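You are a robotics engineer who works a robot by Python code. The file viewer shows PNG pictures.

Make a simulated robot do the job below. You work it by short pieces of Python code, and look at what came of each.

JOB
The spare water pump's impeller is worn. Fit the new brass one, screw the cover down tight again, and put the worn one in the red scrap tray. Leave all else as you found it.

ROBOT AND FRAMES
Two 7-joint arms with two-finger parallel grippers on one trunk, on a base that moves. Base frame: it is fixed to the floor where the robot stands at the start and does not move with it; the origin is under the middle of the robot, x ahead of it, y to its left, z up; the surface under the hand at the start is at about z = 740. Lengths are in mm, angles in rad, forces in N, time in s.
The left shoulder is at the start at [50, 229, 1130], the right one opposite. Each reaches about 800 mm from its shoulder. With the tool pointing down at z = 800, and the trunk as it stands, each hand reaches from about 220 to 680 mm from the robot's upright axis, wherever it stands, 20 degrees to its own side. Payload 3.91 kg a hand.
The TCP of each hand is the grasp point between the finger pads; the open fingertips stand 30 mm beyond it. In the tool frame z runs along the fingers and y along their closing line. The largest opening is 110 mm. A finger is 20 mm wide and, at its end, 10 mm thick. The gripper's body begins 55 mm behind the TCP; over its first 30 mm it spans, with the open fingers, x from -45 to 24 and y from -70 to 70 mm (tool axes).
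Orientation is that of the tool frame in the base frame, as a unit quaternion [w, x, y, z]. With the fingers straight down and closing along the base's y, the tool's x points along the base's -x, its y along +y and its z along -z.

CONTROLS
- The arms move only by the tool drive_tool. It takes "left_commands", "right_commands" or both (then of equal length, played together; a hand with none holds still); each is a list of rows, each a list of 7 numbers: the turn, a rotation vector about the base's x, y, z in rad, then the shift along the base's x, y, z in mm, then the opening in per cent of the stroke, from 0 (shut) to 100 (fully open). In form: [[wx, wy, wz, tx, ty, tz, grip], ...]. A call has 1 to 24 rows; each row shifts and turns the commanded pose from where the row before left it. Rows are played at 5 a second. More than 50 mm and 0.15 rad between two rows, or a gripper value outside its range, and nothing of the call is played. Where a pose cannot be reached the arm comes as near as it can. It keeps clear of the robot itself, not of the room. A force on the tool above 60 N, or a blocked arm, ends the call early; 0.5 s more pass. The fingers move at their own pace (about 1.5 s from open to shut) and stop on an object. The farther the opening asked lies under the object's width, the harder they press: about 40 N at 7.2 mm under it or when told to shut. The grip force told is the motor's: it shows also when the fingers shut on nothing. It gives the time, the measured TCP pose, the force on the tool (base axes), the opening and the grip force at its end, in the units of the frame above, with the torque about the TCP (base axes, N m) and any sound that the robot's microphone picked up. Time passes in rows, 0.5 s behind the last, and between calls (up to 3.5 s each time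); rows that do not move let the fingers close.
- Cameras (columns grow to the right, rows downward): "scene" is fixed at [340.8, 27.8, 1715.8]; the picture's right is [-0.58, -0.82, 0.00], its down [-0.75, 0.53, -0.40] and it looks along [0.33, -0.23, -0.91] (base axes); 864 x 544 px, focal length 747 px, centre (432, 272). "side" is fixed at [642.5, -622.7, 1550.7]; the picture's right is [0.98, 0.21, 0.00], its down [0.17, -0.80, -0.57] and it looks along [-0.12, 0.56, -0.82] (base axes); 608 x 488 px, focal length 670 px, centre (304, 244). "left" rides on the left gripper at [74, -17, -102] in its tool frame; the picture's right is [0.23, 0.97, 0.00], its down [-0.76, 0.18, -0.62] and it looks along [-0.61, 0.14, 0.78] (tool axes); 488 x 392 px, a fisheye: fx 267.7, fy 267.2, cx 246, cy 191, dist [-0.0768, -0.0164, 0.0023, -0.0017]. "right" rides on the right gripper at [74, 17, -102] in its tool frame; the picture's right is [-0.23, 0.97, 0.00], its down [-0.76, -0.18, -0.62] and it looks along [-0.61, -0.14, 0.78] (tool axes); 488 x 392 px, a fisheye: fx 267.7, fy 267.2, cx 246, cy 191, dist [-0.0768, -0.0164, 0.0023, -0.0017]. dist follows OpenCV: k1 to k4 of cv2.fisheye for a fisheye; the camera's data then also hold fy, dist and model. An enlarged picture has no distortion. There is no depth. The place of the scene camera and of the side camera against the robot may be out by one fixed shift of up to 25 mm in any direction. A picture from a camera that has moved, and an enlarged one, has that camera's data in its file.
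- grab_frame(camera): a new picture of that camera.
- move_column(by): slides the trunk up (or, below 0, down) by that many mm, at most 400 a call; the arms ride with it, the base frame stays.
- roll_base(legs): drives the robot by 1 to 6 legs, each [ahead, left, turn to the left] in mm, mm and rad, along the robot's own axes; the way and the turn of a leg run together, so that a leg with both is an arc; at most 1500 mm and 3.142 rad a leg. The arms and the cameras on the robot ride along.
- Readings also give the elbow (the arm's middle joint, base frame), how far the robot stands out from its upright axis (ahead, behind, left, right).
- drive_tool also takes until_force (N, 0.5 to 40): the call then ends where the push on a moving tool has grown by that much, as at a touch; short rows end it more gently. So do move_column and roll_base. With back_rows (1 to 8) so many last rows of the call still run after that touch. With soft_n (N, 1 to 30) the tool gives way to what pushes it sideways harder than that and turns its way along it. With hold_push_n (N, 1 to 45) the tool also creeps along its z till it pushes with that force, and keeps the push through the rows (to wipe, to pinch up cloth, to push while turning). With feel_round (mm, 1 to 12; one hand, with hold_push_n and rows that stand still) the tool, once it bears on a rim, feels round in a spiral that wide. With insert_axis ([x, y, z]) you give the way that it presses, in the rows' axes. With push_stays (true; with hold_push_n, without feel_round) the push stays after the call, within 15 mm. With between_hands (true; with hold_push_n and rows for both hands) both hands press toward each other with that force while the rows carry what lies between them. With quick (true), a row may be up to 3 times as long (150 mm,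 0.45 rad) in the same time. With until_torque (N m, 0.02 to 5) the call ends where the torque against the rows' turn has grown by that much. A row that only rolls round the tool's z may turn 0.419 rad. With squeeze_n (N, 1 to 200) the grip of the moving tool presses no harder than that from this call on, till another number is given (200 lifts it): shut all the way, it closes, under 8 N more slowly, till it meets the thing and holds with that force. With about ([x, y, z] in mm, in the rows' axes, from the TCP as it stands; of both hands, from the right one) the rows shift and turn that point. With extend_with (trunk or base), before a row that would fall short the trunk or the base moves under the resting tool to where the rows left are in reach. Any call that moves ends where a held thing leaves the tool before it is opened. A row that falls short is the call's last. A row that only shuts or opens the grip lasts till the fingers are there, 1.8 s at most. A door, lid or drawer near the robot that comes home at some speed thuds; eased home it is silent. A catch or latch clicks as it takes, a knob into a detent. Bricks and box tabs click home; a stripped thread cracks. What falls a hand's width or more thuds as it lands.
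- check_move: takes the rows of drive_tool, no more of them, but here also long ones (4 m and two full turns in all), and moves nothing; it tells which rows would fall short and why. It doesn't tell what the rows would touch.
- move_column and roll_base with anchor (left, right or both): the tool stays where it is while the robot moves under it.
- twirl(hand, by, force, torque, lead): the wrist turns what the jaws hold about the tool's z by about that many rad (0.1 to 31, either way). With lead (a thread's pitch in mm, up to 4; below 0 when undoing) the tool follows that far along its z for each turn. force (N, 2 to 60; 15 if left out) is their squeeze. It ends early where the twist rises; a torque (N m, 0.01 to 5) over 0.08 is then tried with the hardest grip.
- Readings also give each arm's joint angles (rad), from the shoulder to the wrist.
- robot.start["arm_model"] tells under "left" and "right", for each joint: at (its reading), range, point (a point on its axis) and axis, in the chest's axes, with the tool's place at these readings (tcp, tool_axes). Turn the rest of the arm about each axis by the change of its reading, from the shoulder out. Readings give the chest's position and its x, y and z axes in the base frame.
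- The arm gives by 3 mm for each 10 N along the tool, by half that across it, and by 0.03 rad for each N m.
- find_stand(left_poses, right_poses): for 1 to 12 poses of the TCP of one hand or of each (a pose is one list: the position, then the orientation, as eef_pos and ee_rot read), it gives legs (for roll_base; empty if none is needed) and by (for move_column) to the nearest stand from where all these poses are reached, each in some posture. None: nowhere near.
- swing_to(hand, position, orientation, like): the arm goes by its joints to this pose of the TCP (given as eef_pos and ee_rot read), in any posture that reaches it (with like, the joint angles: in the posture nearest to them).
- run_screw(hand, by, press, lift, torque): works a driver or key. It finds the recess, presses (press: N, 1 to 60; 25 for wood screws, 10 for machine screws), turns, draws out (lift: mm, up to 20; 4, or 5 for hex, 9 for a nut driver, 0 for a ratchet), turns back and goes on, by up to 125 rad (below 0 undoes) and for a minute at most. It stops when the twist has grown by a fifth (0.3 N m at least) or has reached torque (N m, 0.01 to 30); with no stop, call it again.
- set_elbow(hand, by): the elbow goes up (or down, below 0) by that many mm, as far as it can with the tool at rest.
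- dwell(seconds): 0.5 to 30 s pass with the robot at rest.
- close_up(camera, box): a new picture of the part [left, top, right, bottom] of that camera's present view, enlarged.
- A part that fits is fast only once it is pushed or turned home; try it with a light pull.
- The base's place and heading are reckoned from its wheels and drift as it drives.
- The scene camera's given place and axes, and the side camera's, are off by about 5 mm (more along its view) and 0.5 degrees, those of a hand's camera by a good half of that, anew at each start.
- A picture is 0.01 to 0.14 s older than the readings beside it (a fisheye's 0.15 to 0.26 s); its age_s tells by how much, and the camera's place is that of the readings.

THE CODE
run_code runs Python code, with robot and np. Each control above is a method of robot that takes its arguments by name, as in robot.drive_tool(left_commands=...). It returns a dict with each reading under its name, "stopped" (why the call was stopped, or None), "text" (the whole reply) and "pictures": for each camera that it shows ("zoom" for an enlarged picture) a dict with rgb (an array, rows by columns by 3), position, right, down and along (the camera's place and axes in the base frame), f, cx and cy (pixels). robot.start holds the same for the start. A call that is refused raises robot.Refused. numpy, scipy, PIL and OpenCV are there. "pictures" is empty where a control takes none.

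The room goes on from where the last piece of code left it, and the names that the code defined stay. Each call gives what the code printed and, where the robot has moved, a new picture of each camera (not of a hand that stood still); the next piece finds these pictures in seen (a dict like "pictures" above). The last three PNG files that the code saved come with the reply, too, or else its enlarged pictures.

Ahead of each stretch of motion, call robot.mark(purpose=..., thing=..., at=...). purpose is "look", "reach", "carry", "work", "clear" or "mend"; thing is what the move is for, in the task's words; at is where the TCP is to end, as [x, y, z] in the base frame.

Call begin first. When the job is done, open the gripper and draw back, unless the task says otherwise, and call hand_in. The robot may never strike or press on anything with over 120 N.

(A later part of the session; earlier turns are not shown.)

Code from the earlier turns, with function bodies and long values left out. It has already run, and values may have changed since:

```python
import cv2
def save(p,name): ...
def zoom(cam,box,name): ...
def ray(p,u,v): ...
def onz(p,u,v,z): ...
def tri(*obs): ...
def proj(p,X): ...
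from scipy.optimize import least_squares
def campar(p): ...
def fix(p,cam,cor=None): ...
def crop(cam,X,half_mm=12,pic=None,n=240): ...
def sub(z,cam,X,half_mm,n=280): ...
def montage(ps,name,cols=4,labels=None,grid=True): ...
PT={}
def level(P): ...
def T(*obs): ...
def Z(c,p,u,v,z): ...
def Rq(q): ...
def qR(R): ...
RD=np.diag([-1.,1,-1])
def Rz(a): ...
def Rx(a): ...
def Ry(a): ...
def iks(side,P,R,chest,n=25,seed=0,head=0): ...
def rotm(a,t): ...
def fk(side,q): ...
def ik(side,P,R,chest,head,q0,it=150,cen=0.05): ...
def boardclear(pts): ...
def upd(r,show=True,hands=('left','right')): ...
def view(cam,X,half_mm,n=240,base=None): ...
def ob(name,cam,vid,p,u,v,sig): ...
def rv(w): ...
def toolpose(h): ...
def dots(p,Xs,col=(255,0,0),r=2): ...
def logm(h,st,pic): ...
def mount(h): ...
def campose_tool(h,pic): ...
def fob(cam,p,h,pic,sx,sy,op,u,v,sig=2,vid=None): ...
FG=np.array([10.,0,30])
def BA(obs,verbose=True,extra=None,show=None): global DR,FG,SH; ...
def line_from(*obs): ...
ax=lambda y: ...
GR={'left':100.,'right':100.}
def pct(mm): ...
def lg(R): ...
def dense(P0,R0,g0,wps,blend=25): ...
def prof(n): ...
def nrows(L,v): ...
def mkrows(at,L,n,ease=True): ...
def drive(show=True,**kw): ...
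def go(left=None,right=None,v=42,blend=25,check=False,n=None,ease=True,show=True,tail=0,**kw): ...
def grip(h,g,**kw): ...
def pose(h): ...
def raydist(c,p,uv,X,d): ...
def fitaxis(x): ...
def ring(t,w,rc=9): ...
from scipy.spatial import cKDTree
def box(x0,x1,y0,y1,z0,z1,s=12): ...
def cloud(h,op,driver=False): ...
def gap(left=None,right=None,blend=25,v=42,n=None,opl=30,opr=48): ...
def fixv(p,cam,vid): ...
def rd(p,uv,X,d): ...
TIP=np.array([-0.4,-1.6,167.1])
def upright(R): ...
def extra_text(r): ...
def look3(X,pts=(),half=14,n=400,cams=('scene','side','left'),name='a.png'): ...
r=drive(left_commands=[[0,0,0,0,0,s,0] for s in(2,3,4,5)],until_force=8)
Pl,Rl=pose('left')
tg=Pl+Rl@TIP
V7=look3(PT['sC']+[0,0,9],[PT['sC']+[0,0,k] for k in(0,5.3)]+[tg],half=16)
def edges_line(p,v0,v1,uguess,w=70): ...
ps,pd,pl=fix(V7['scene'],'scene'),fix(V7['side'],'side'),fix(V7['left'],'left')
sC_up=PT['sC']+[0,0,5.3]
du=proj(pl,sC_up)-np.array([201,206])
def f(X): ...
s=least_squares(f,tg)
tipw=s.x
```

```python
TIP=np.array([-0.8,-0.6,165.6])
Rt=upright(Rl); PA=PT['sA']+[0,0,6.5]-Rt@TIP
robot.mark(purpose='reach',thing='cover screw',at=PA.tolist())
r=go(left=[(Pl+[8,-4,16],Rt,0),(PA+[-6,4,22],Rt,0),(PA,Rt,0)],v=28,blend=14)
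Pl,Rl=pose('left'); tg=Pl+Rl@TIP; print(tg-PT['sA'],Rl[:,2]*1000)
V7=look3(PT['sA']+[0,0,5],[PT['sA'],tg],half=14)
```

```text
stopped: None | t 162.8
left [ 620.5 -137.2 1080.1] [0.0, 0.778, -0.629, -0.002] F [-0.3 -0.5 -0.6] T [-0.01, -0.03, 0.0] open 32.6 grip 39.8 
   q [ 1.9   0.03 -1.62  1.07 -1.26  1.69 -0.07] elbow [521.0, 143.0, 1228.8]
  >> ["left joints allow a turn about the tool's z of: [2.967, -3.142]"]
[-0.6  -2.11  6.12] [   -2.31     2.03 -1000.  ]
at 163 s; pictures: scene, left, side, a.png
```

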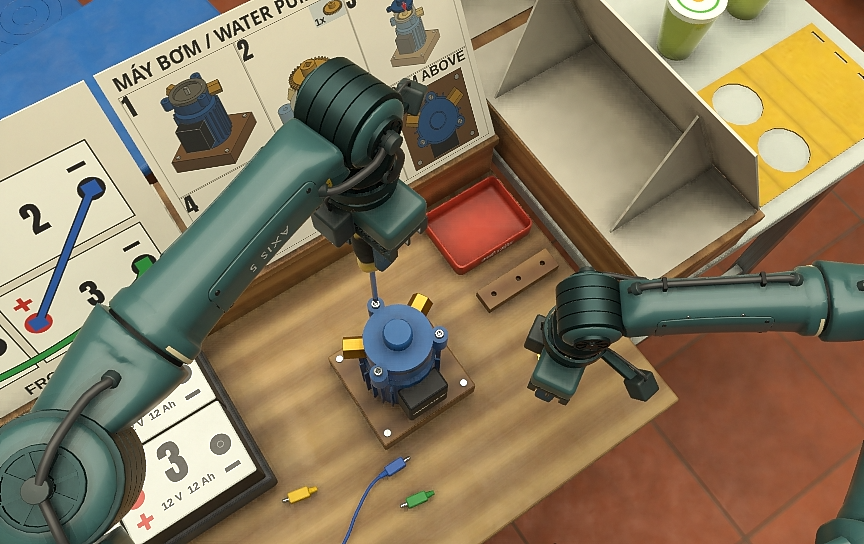

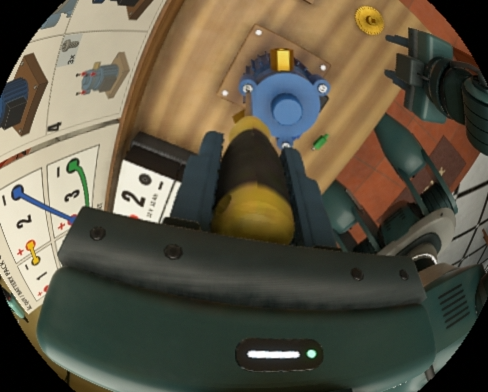

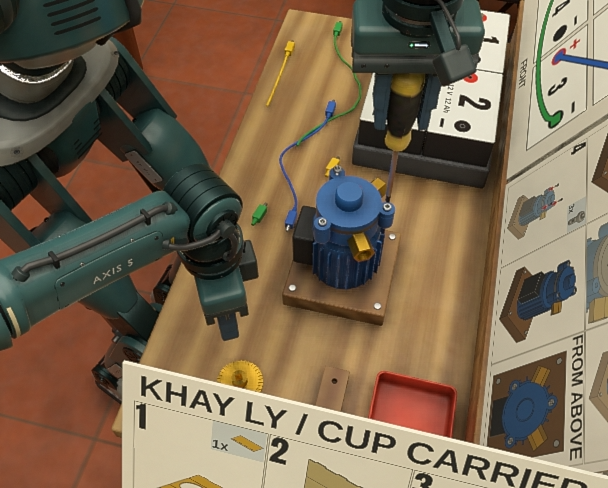

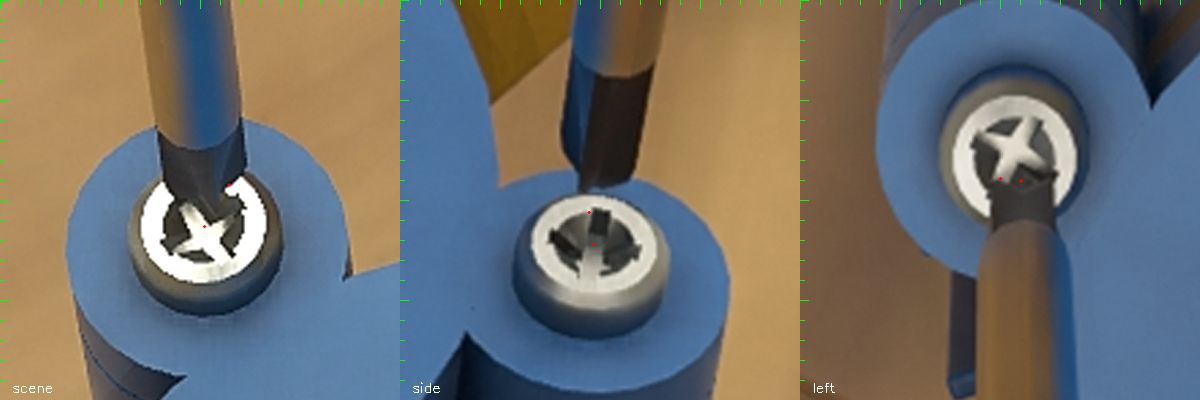

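```python
robot.mark(purpose='work',thing='cover screw',at=(PA-[0,0,6]).tolist())
r=robot.run_screw(hand='left',by=-22,press=12,lift=4); upd(r,True,('left',)); print(extra_text(r))
Pl,Rl=pose('left'); tg=Pl+Rl@TIP; print(tg-PT['sA'],Rl[:,2]*1000)
V7=look3(PT['sA']+[0,0,3],[PT['sA']+[0,0,k] for k in(0,2,4,6)])
```

```text
stopped: None | t 218.1
left [ 622.4 -131.3 1079.4] [-0.005, 0.799, 0.602, 0.004] F [-0.2 -0.5 -1.7] T [0.0, -0.02, 0.01] open 32.6 grip 40.1 
   q [ 1.88  0.04 -1.59  1.08 -1.3   1.72  2.59] elbow [524.0, 147.6, 1222.3]
['turned: -16.895']
[0.06 3.45 4.63] [  -0.79   11.63 -999.93]
at 218 s; pictures: scene, left, side, a.png
```

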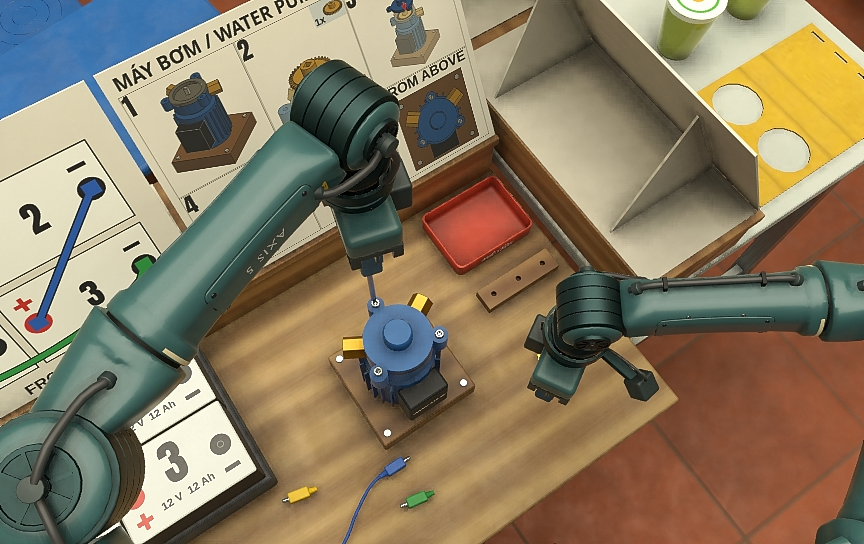

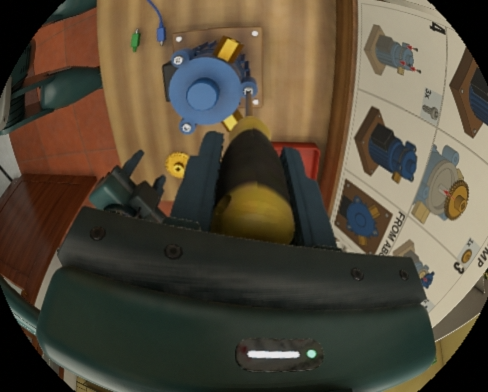

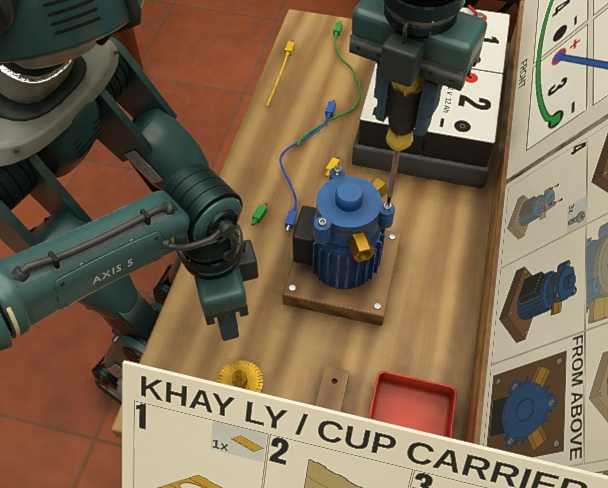

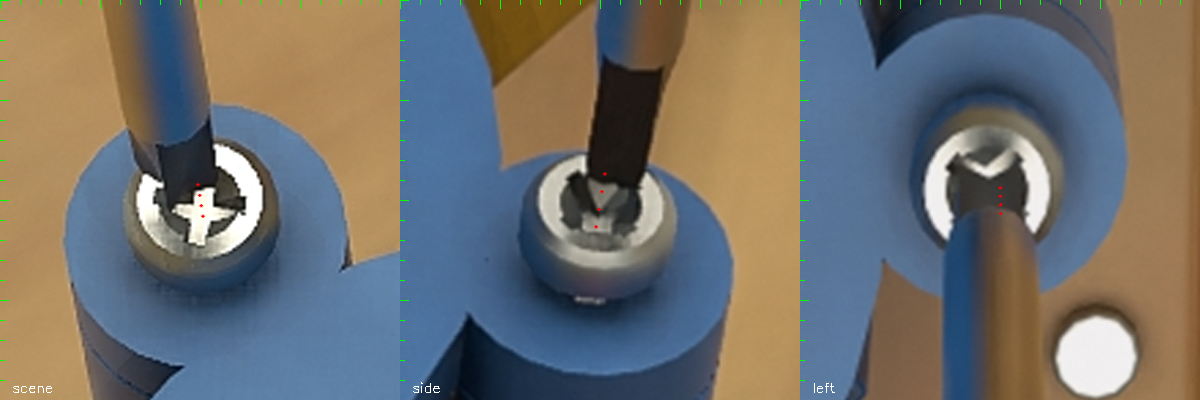

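```python
r=robot.run_screw(hand='left',by=-12,press=10,lift=4); upd(r,True,('left',)); print(extra_text(r))
Pl,Rl=pose('left'); tg=Pl+Rl@TIP; print(tg-PT['sA'],Rl[:,2]*1000)
V7=look3(PT['sA']+[0,0,3],[PT['sA']+[0,0,k] for k in(0,2,4,6)])
```

```text
stopped: None | t 250.9
left [ 621.8 -134.  1076.9] [0.004, 0.822, -0.569, 0.002] F [-0.5  0.6 -1.2] T [0.02, 0.01, 0.02] open 32.6 grip 40.2 
   q [ 1.85  0.05 -1.55  1.09 -1.33  1.72  0.1 ] elbow [528.7, 151.2, 1215.9]
['turned: -11.973']
[ 0.93 -0.81  2.25] [  -1.61   -9.65 -999.95]
at 251 s; pictures: scene, left, side, a.png
```

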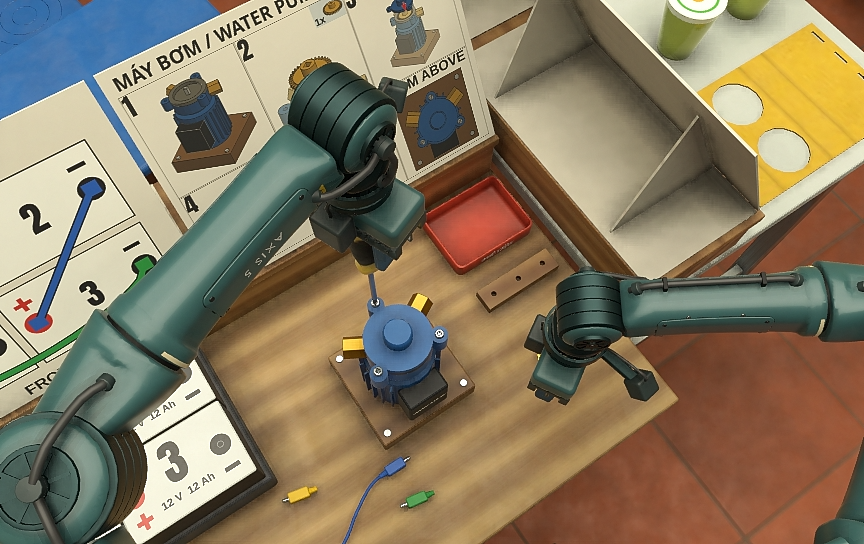

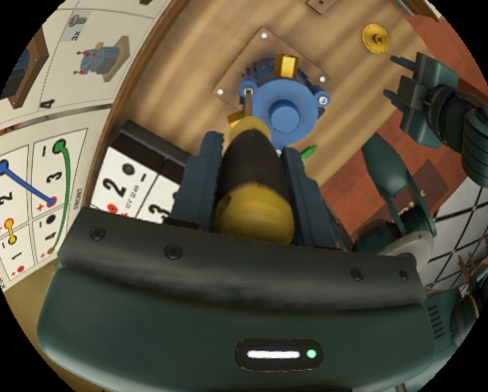

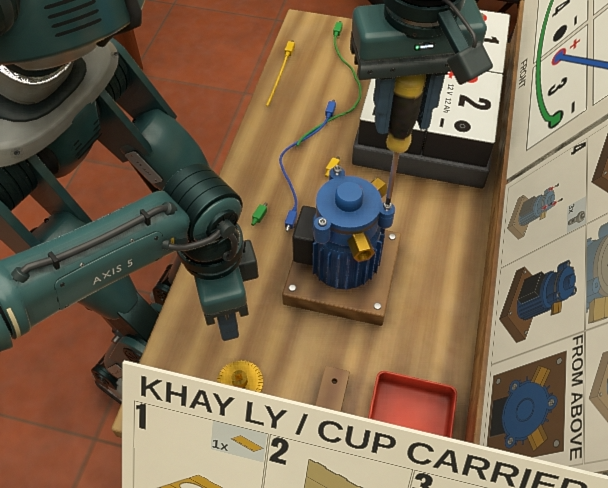

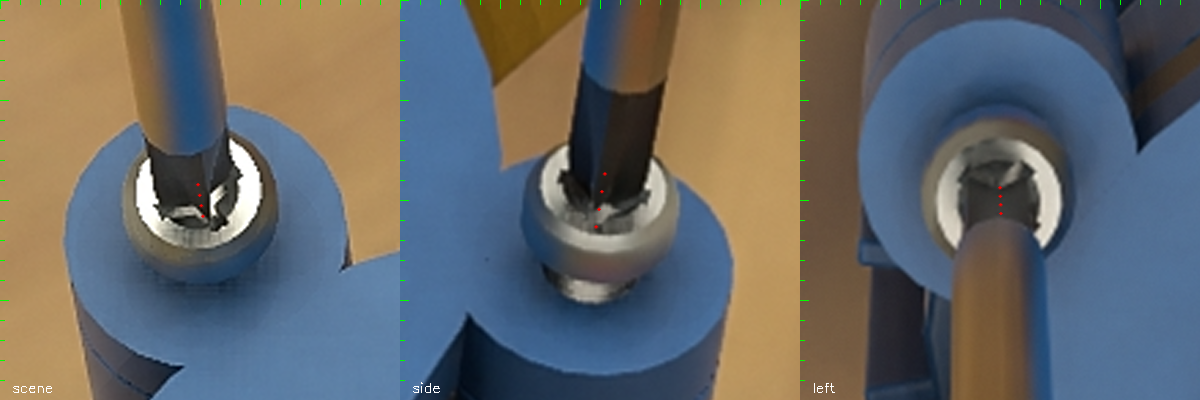

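```python
Rt=upright(Rl); PB=PT['sB']+[0,-1.0,6.5]-Rt@TIP
robot.mark(purpose='reach',thing='cover screw',at=PB.tolist())
r=go(left=[(Pl+[0,0,28],None,0),(PB+[4,0,22],Rt,0),(PB,Rt,0)],v=28,blend=14)
Pl,Rl=pose('left'); tg=Pl+Rl@TIP; print(tg-PT['sB'],Rl[:,2]*1000)
V7=look3(PT['sB']+[0,0,5],[PT['sB'],tg],half=14)
```

```text
stopped: None | t 252.7
left [ 548.6 -174.1 1081.2] [-0.001, 0.82, -0.572, 0.001] F [ 0.5 -0.2 -0.8] T [-0.01, 0.02, 0.0] open 32.6 grip 40.5 
   q [ 1.88 -0.04 -1.52  1.21 -1.29  1.71  0.31] elbow [513.6, 117.3, 1222.5]
  >> ["left joints allow a turn about the tool's z of: [3.316, -2.793]"]
[-0.22  0.15  6.89] [   4.44   -0.4  -999.99]
at 253 s; pictures: scene, left, side, a.png
```

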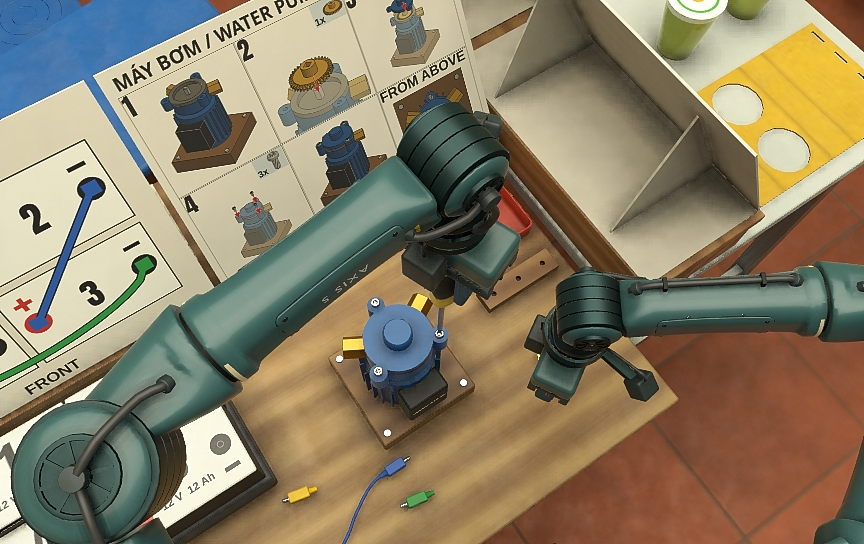

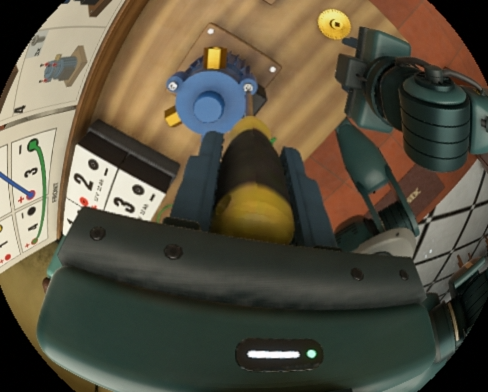

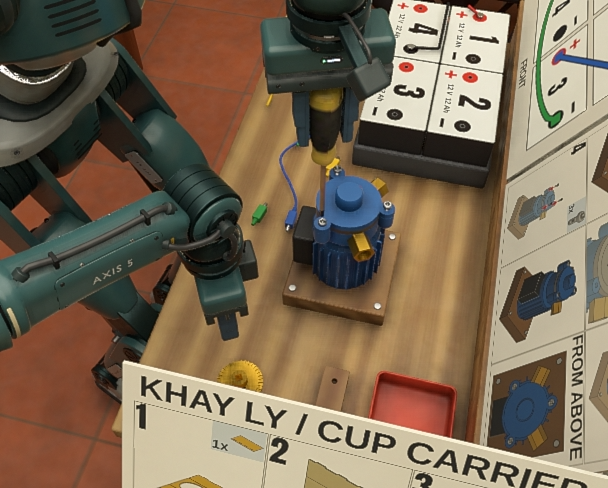

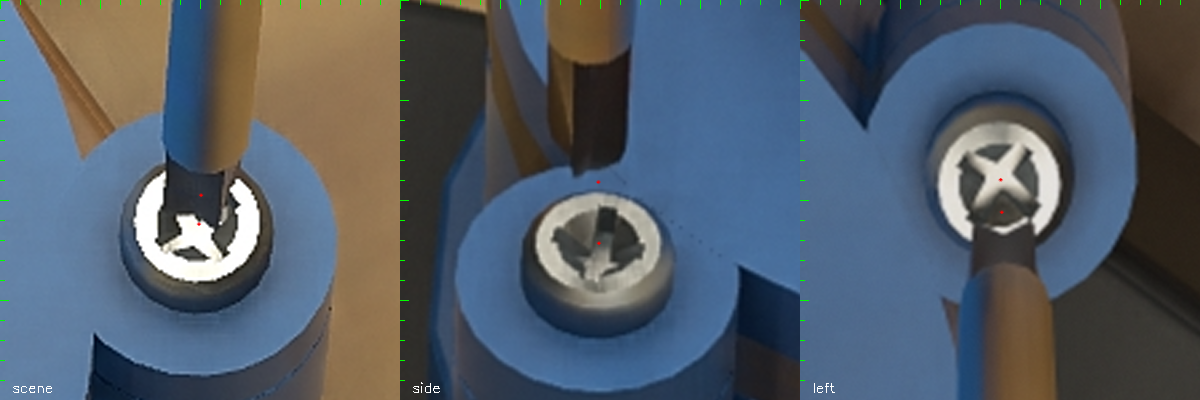

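```python
robot.mark(purpose='work',thing='cover screw',at=(PB-[0,0,6]).tolist())
r=robot.run_screw(hand='left',by=-22,press=12,lift=4); upd(r,True,('left',)); print(extra_text(r))
Pl,Rl=pose('left'); tg=Pl+Rl@TIP; print(tg-PT['sB'],Rl[:,2]*1000)
V7=look3(PT['sB']+[0,0,3],[PT['sB']+[0,0,k] for k in(0,2,4,6)])
```

```text
stopped: None | t 309.3
left [ 549.6 -171.7 1077.7] [-0.003, 0.916, 0.402, 0.008] F [ 0.  -0.6 -0.9] T [0.02, 0.0, -0.01] open 32.4 grip 40.3 
   q [ 1.99 -0.05 -1.69  1.22 -1.14  1.6   2.31] elbow [502.9, 120.9, 1254.5]
['turned: -6.51']
[0.67 2.52 3.74] [  11.43   12.16 -999.86]
at 309 s; pictures: scene, left, side, a.png
```

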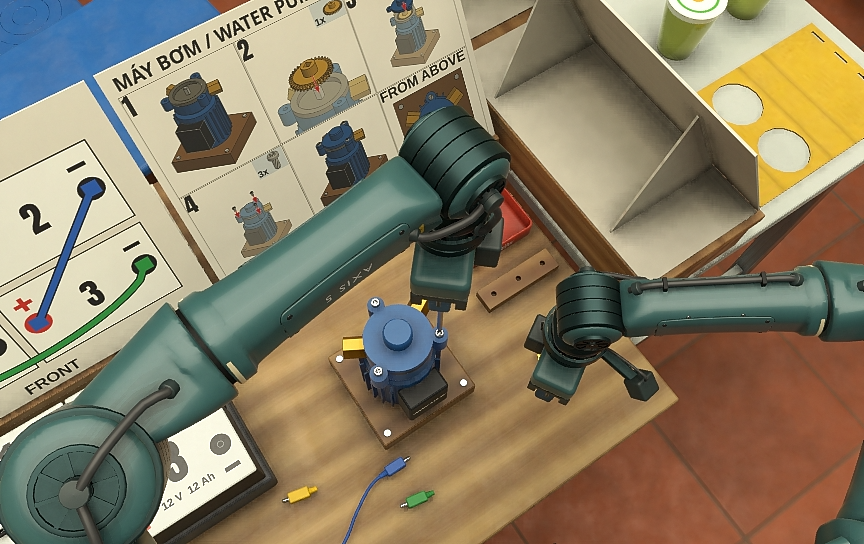

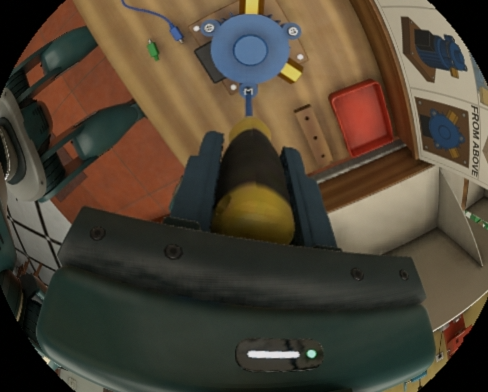

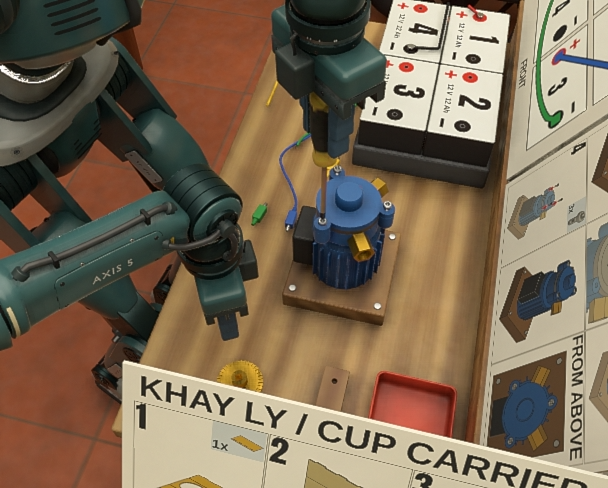

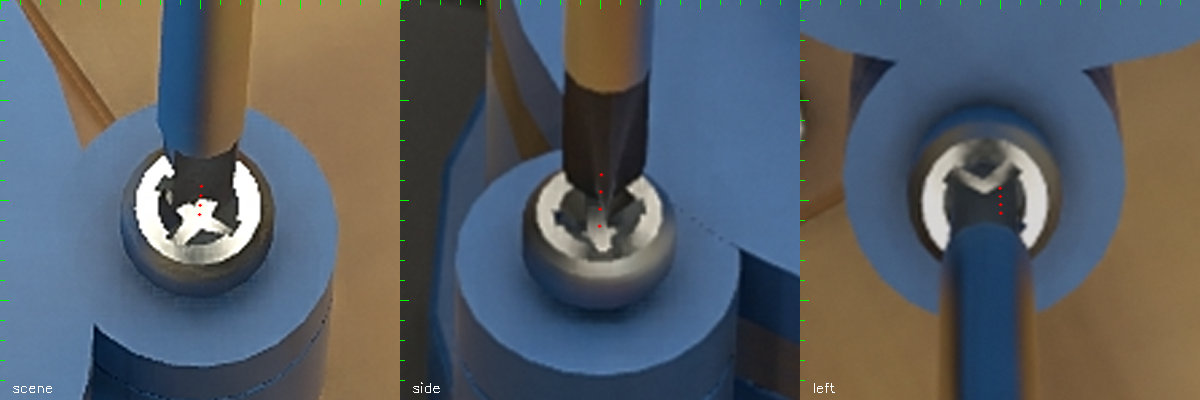

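```python
r=robot.run_screw(hand='left',by=-17,press=10,lift=4); upd(r,True,('left',)); print(extra_text(r))
Pl,Rl=pose('left'); tg=Pl+Rl@TIP; print(tg-PT['sB'],Rl[:,2]*1000)
V7=look3(PT['sB']+[0,0,3],[PT['sB']+[0,0,k] for k in(0,2,4,6)])
```

```text
stopped: None | t 355.8
left [ 549.3 -172.1 1079.8] [0.0, 0.972, 0.236, 0.007] F [ 0.8  0.1 -0.9] T [-0.01, 0.02, 0.04] open 32.4 grip 40.3 
   q [ 1.95 -0.04 -1.62  1.22 -1.21  1.65  1.99] elbow [507.9, 125.5, 1239.4]
['turned: -15.935']
[1.45 1.62 5.27] [  14.24    3.85 -999.89]
at 356 s; pictures: scene, left, side, a.png
```

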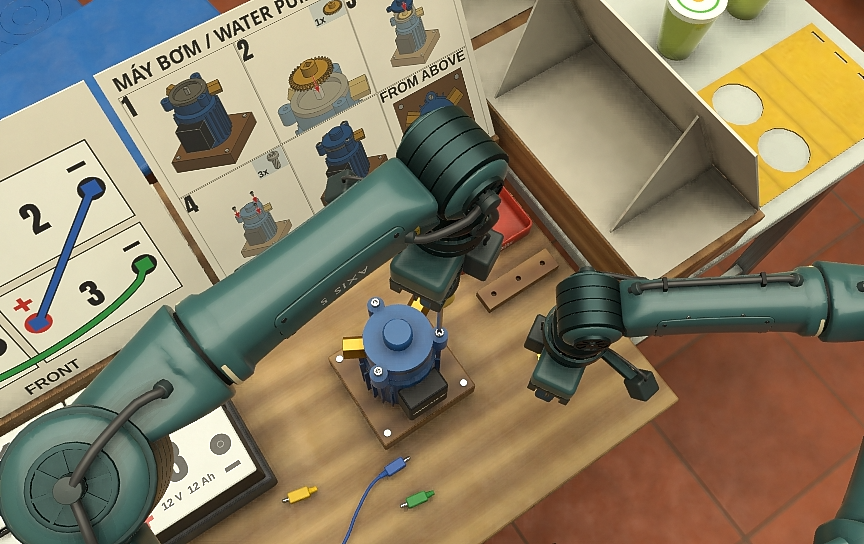

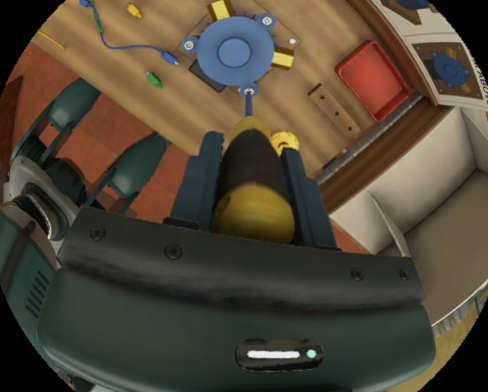

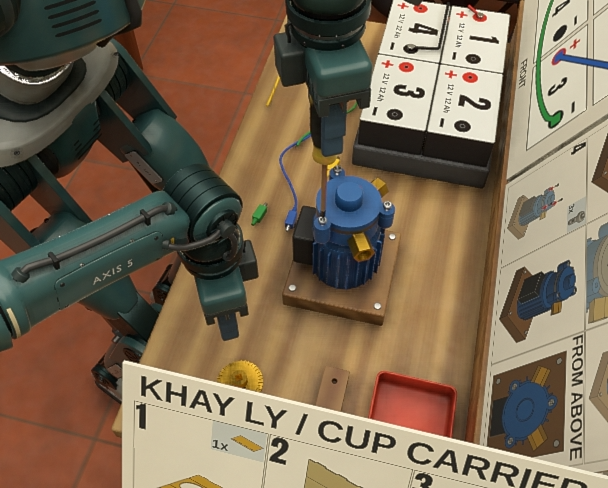

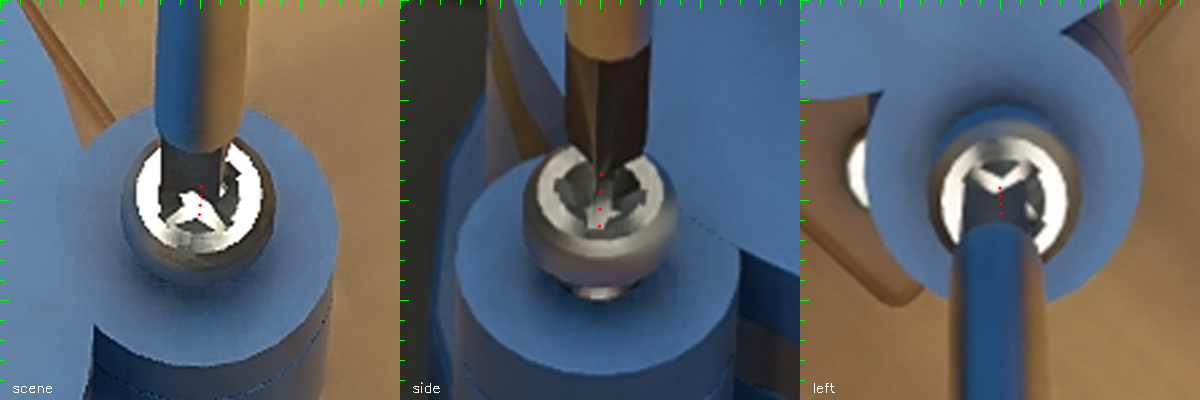

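```python
PARK=np.array([590,95,1105.]); RPARK=upright(Rl)
wl=[(Pl+[0,0,32],None,0),(PARK+[-10,-40,8],RPARK,0),(PARK,RPARK,0)]
RC=Rz(0.3)@RD
wr=[([450,-268,930],None,pct(40)),([480,-215,978],RC,pct(28)),([548,-97,978],RC,pct(22)),([551.5,-91.5,956],RC,pct(22))]
gp=gap(wl,wr,22); print(gp); go(left=wl,right=wr,blend=22,check=True)
```

```text
[41. 40. 36. 34. 38. 38. 39. 43. 39. 33. 27. 23. 20. 21. 23. 35.]
10 rows: every row is in reach
at 356 s; pictures: scene, side
```

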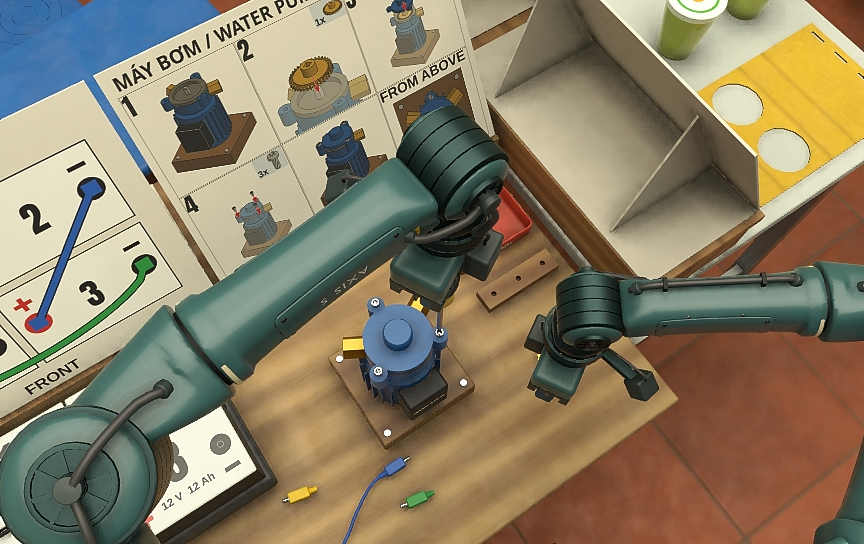

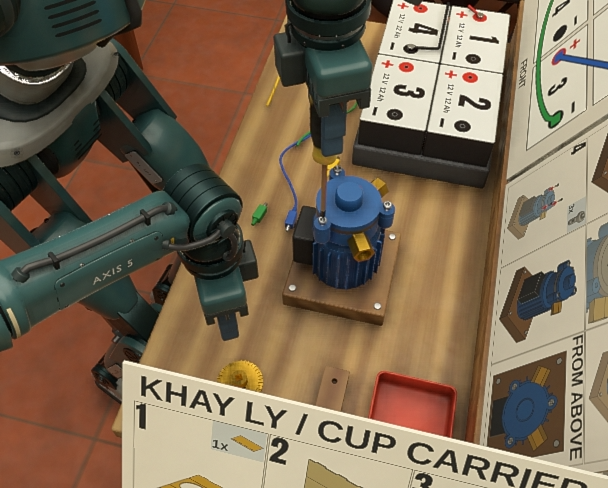

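```python
def go2(left,right,lag_left=0,lag_right=0,v=42,blend=22,vl=None,check=False,**kw):
    rows={}
    for h,w,lag,vv in(('left',left,lag_left,vl or v),('right',right,lag_right,v)):
        D=dense(*pose(h),GR[h],w,blend); rows[h]=[[0,0,0,0,0,0,GR[h]]]*lag+mkrows(*D,nrows(D[1],vv))
    n=max(map(len,rows.values()))
    for h in rows: rows[h]+=[[0,0,0,0,0,0,rows[h][-1][6]]]*(n-len(rows[h]))
    if check:
        S={h:pose(h) for h in rows}; out=[]; cl=cloud('left',32,True)
        for i in range(n):
            for h in rows: S[h]=(S[h][0]+rows[h][i][3:6],rv(np.array(rows[h][i][:3]))@S[h][1])
            cr=cloud('right',rows['right'][i][6]*1.1)
            out.append(cKDTree(cl@S['left'][1].T+S['left'][0]).query(cr@S['right'][1].T+S['right'][0])[0].min())
        print(np.round(out)); print(n,robot.check_move(left_commands=rows['left'],right_commands=rows['right'])['text']); return min(out)
    return drive(left_commands=rows['left'],right_commands=rows['right'],**kw)
PARK=np.array([590,115,1105.])
wl=[(Pl+[0,0,32],None,0),(PARK,RPARK,0)]
m=go2(wl,wr,lag_right=4,check=True)
if m>35:
    robot.mark(purpose='reach',thing='cover screw',at=[551.5,-91.5,937.5])
    r=go2(wl,wr,lag_right=4)
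```

```text
[ 52.  73.  85. 109. 130. 152. 178. 185. 166. 137. 102.  72.  57.  55.]
14 every row is in reach
stopped: None | t 359.2
left [ 588.1  115.3 1105. ] [-0.001, 0.972, 0.236, 0.001] F [-0.6 -0.3 -0.8] T [-0.03, 0.01, 0.02] open 32.4 grip 40.2 
   q [ 1.97  0.84 -1.54  1.84 -1.23  1.81  1.76] elbow [489.0, 388.4, 1217.6]
right [550.4 -92.5 954.7] [-0.003, -0.144, 0.99, 0.001] F [-0.2  0.4  0.2] T [0.05, 0.01, 0.01] open 22.7 grip 0.0 
   q [ 1.61  0.27 -1.58  1.65  1.61 -1.57  0.84] elbow [402.2, -356.6, 1143.5]
  >> ["left joints allow a turn about the tool's z of: [4.712, -1.222]", "right joints allow a turn about the tool's z of: [2.094, -3.84]"]
at 359 s; pictures: scene, right, left, side
```

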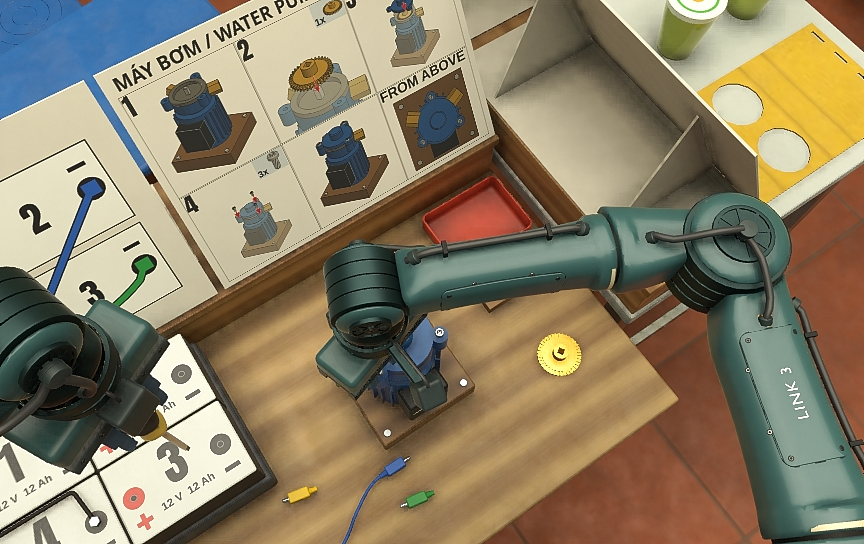

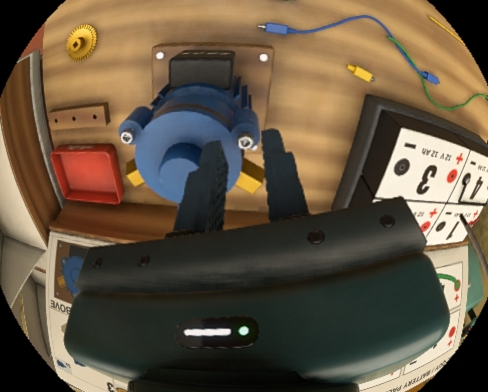

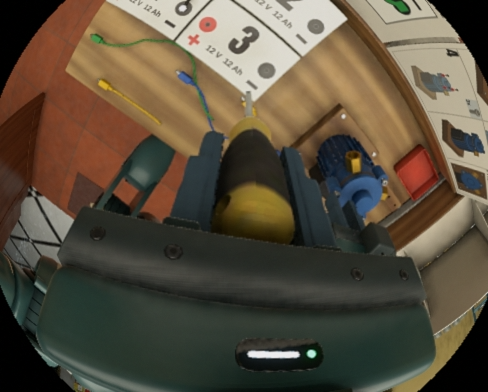

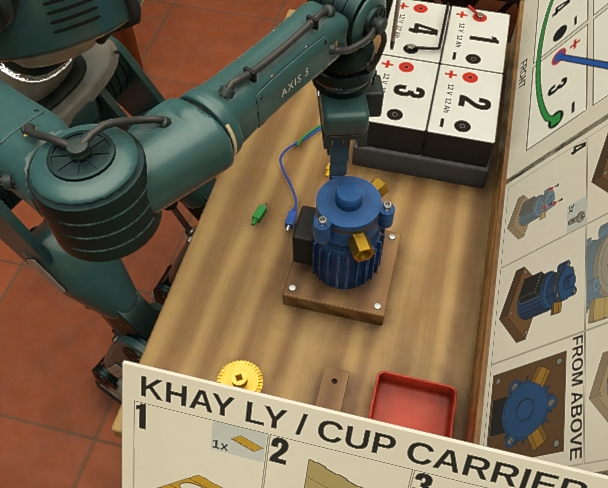

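```python
from scipy.ndimage import map_coordinates, gaussian_filter
def projN(p,Xs):
    q=np.asarray(Xs)-p['position']; z=q@p['along']; return np.c_[p['cx']+p['f']*(q@p['right'])/z,p['cy']+p['f']*(q@p['down'])/z]
def circ(X,r,n=48,a0=0,a1=2*np.pi):
    a=np.linspace(a0,a1,n,endpoint=False); return np.array(X)+r*np.c_[np.cos(a),np.sin(a),0*a]
def findcirc(p,X,radii,rng=40,sig=1.2):
    """image shift at which the level circles round X lie on edges"""
    f=fix(p,p['cam']); im=gaussian_filter(p['rgb'].astype(np.float32),(sig,sig,0))
    gx=np.gradient(im,axis=1); gy=np.gradient(im,axis=0)
    pts=[];nr=[]
    for r in radii:
        c=projN(f,circ(X,r)); t=np.roll(c,-1,0)-np.roll(c,1,0); n=np.c_[t[:,1],-t[:,0]]; pts.append(c); nr.append(n/np.linalg.norm(n,axis=1)[:,None])
    pts=np.concatenate(pts); nr=np.concatenate(nr)
    def sc(ds,order):
        P=pts[None]+ds[:,None]; co=[P[...,1],P[...,0]]
        g=sum((map_coordinates(gx[...,k],co,order=order,mode='constant')*nr[:,0]+map_coordinates(gy[...,k],co,order=order,mode='constant')*nr[:,1])**2 for k in range(3))
        return (g**0.25).mean(1)
    g=np.arange(-rng,rng+1,1.5); ds=np.stack(np.meshgrid(g,g),-1).reshape(-1,2); d=ds[sc(ds,0).argmax()]
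    g=np.arange(-2,2.1,.25); ds=d+np.stack(np.meshgrid(g,g),-1).reshape(-1,2); d=ds[sc(ds,1).argmax()]
    q=dict(p); q['rgb']=p['rgb'].copy()
    for u,v in (pts+d)[::2]: cv2.circle(q['rgb'],(int(u*16),int(v*16)),12,(255,0,0),-1,cv2.LINE_AA,4)
    return projN(f,[X])[0]+d,q
RAD={'b':(4.45,),'h':(3.85,),'s':(4.45,3.15)}
def localize(h,feats,name='a.png',more=(),show=True):
    base=robot.grab_frame(camera=h)['pictures'][h]; obs=[];ims=[]
    for n,X,rad in feats:
        p=view(h,X,max(rad)+8,n=260,base=base); uv,q=findcirc(p,X,rad); obs.append((p,np.array(X),uv)); ims.append(q)
    obs+=list(more)
    P0,R0=campose_tool(h,base)
    def f(x):
        r=[]; Rv=rv(x[:3])
        for p,X,uv in obs:
            g=fix(p,h); o=P0+Rv@(g['position']-P0)+x[3:]; q=(X-o)@(Rv@np.c_[g['right'],g['down'],g['along']])
            r+=list((np.array([p['cx'],p['cy']])+p['f']*q[:2]/q[2]-uv)*np.linalg.norm(q)/p['f']*(q[2]/np.linalg.norm(q))/0.2)
        return np.r_[r,x[:3]/0.004,x[3:]/1.5]
    s=least_squares(f,np.zeros(6),loss='soft_l1',f_scale=1.5,x_scale=[.001]*3+[1]*3)
    P,R=P0+s.x[3:],rv(s.x[:3])@R0
    if show:
        sd=np.sqrt(np.diag(np.linalg.inv(s.jac.T@s.jac)))
        print('true',P,'z',R[:,2]*1000,'minus reading',P-pose(h)[0],'rot',s.x[:3]*1000,'sd',sd[3:],'\n res mm',(s.fun[:-6]*0.2).round(2).tolist())
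        if ims: montage(ims,name,cols=4,labels=[f[0] for f in feats])
    return P,R
UP={'sA':4.8,'sB':4.4,'sC':5.3}
def F(*names): return [(n,PT[n]+[0,0,UP.get(n,0)],RAD[n[0]]) for n in names]
Pt,Rt=localize('right',F('sC','sB','b2','b3','h1','h2','h3'))
V=look3(Pt+Rt@[0,0,32],[Pt+Rt@[x*FG[0],sg*(11.35+FG[1]),FG[2]] for x in(-1,1) for sg in(-1,1)]+[PT['sC']+[0,0,5.3]],half=25,n=450,cams=('side','right'),name='b.png')
```

```text
true [550.68 -92.49 955.67] z [  -5.97    2.03 -999.98] minus reading [0.4  0.25 0.54] rot [-0.35  0.59 -1.69] sd [0.23 0.15 0.32] 
 res mm [0.08, 0.04, 0.0, -0.03, -0.08, 0.03, -0.02, 0.01, -0.02, 0.02, 0.06, 0.02, -0.01, -0.07]
at 359 s; pictures: a.png, b.png
```

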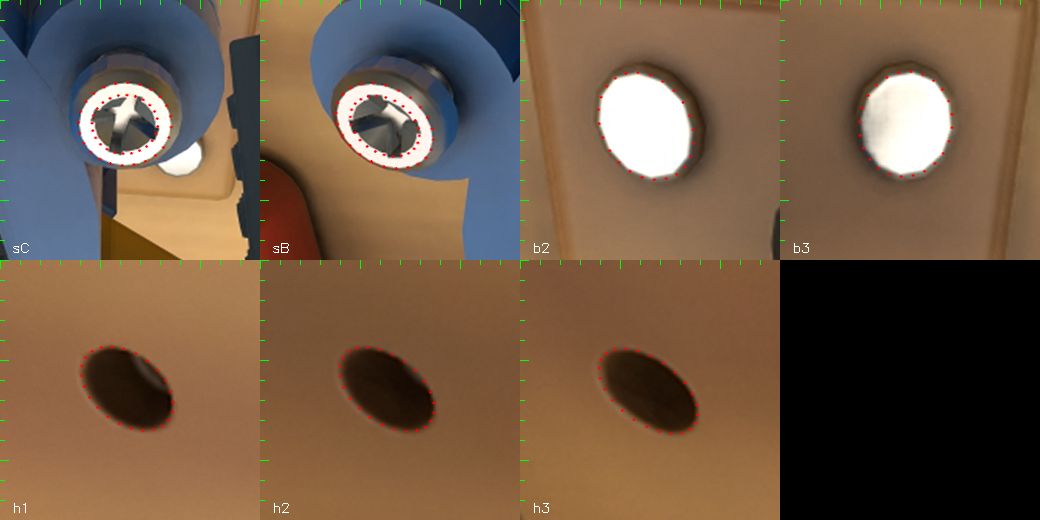

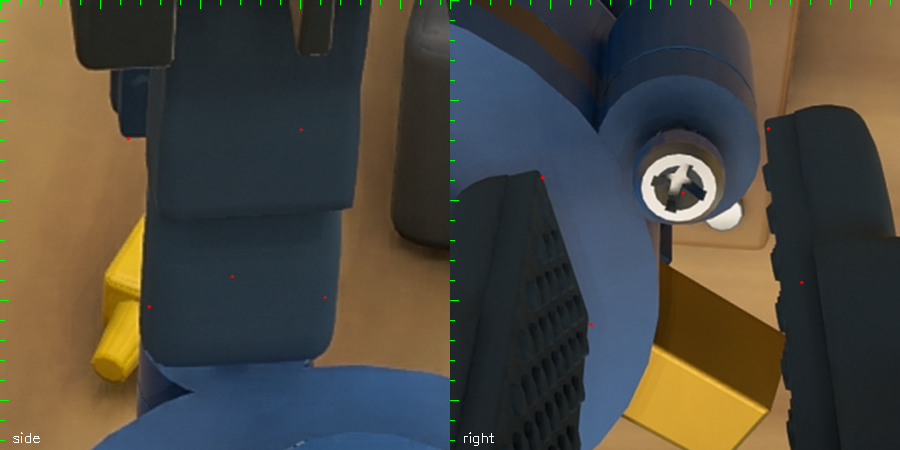

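```python
def rel(h,Pt,Rt,wps,v=12,blend=5,n=None,tail=0,**kw):
    """move from the true pose (Pt,Rt) through waypoints, as relative rows"""
    D=dense(Pt,Rt,GR[h],wps,blend); rows=mkrows(*D,n or nrows(D[1],v))
    rows+=[[0,0,0,0,0,0,rows[-1][6]]]*tail
    return drive(**{h+'_commands':rows},**kw)
ZG=937.5
r=rel('right',Pt,Rt,[([551.47,-91.46,ZG],upright(Rt),pct(19))],v=8)
r=grip('right',0,squeeze_n=15)
Pt,Rt=localize('right',F('sB','b2','b3','h1','h2','h3'))
V=look3(PT['sC']+[0,0,3],[],half=16,n=500,cams=('right','left'),name='b.png')
```

```text
stopped: None | t 360.3
right [551.4 -89.7 937.6] [0.002, -0.144, 0.99, 0.0] F [-0.1  0.8 -1.4] T [-0.01, -0.01, 0.01] open 18.8 grip 0.0 
   q [ 1.58  0.26 -1.6   1.64  1.58 -1.55  0.84] elbow [406.7, -355.1, 1133.7]
  >> ["right joints allow a turn about the tool's z of: [2.094, -3.84]"]
stopped: None | t 361.5
right [553.4 -91.1 936.9] [0.002, -0.145, 0.989, -0.003] F [ 0.7 -2.3 -0.6] T [-0.04, -0.05, 0.0] open 10.4 grip 12.4 
   q [ 1.58  0.26 -1.6   1.64  1.57 -1.55  0.84] elbow [406.7, -355.1, 1133.7]
  >> ["right joints allow a turn about the tool's z of: [2.094, -3.84]"]
true [553.56 -90.96 937.59] z [   4.61   -5.37 -999.97] minus reading [0.45 0.55 0.56] rot [-0.33  1.09 -0.81] sd [0.24 0.18 0.32] 
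 res mm [0.04, 0.01, -0.04, 0.02, 0.06, 0.02, -0.14, -0.08, 0.01, 0.02, 0.06, 0.02]
at 362 s; pictures: scene, right, side, a.png, b.png
```

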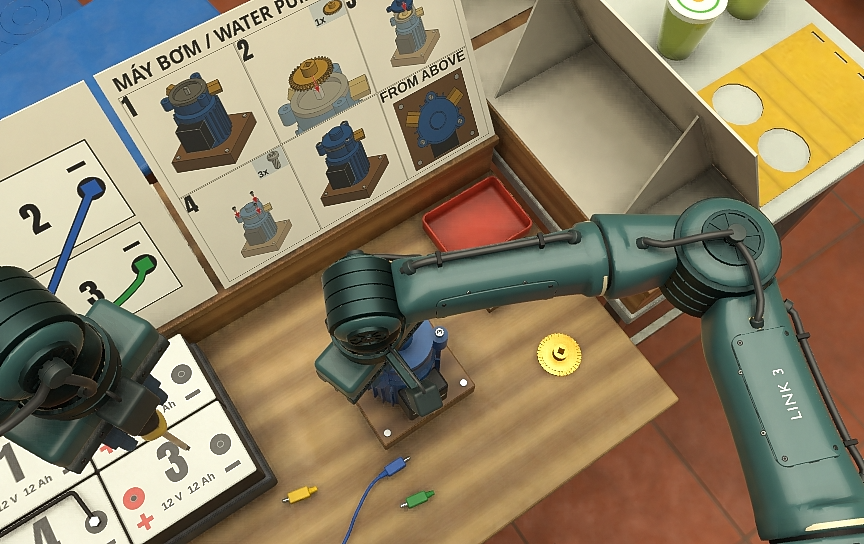

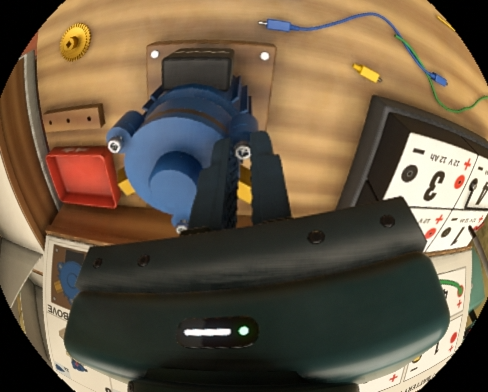

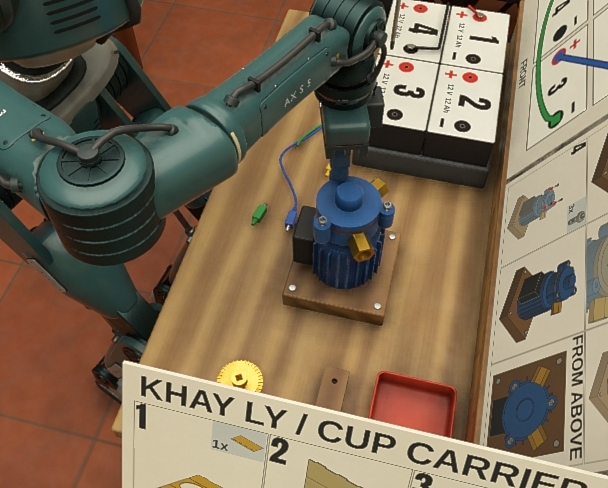

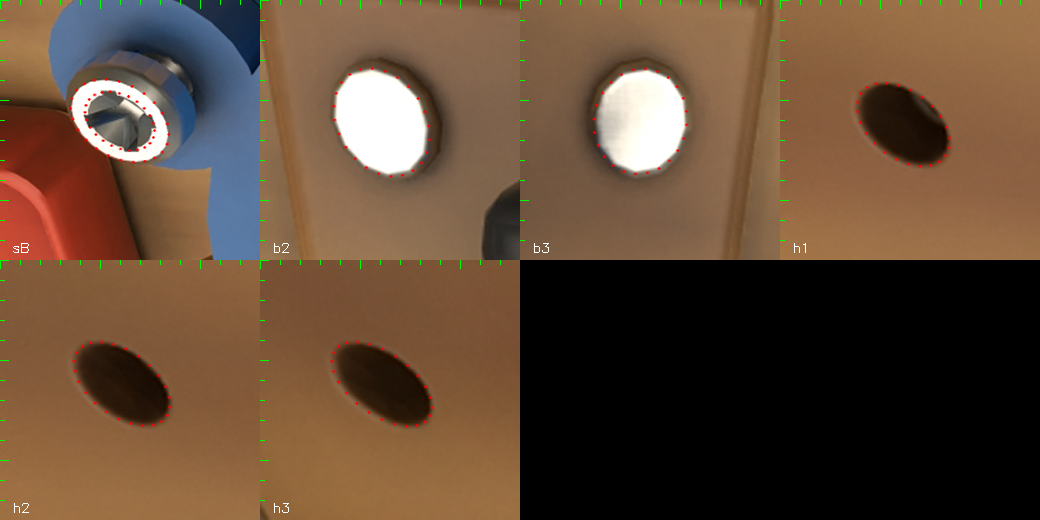

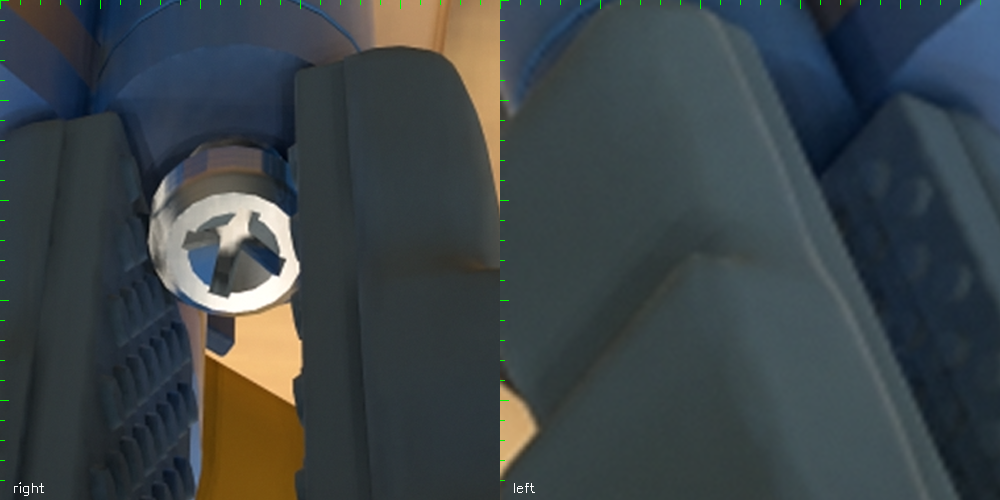

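```python
robot.mark(purpose='work',thing='cover screw',at=[553,-91,955])
r=drive(right_commands=[[0,0,0,0,0,s,0] for s in(1,1.5,2,2.5,3,4,4)],until_force=4)
Pr,Rr=pose('right')
V=look3(Pr+Rr@[0,0,33],[],half=20,n=500,cams=('right','left','side'),name='b.png')
```

```text
stopped: stopped in row 4 (right hand): the force on the tool changed by as much as was asked; the commanded pose now lies on the row's line, as far along as the tool got | t 362.7
right [553.5 -90.8 937. ] [0.002, -0.146, 0.989, -0.002] F [ 0.5  0.  -0.1] T [-0.02, 0.0, 0.03] open 10.4 grip 12.6 
   q [ 1.58  0.26 -1.6   1.64  1.57 -1.55  0.84] elbow [406.7, -355.1, 1133.7]
  >> ["right joints allow a turn about the tool's z of: [2.094, -3.84]", "stopped in row 4 (right hand): the force on the tool changed by as much as was asked; the commanded pose now lies on the row's line, as far along as the tool got"]
at 363 s; pictures: scene, side, b.png
```

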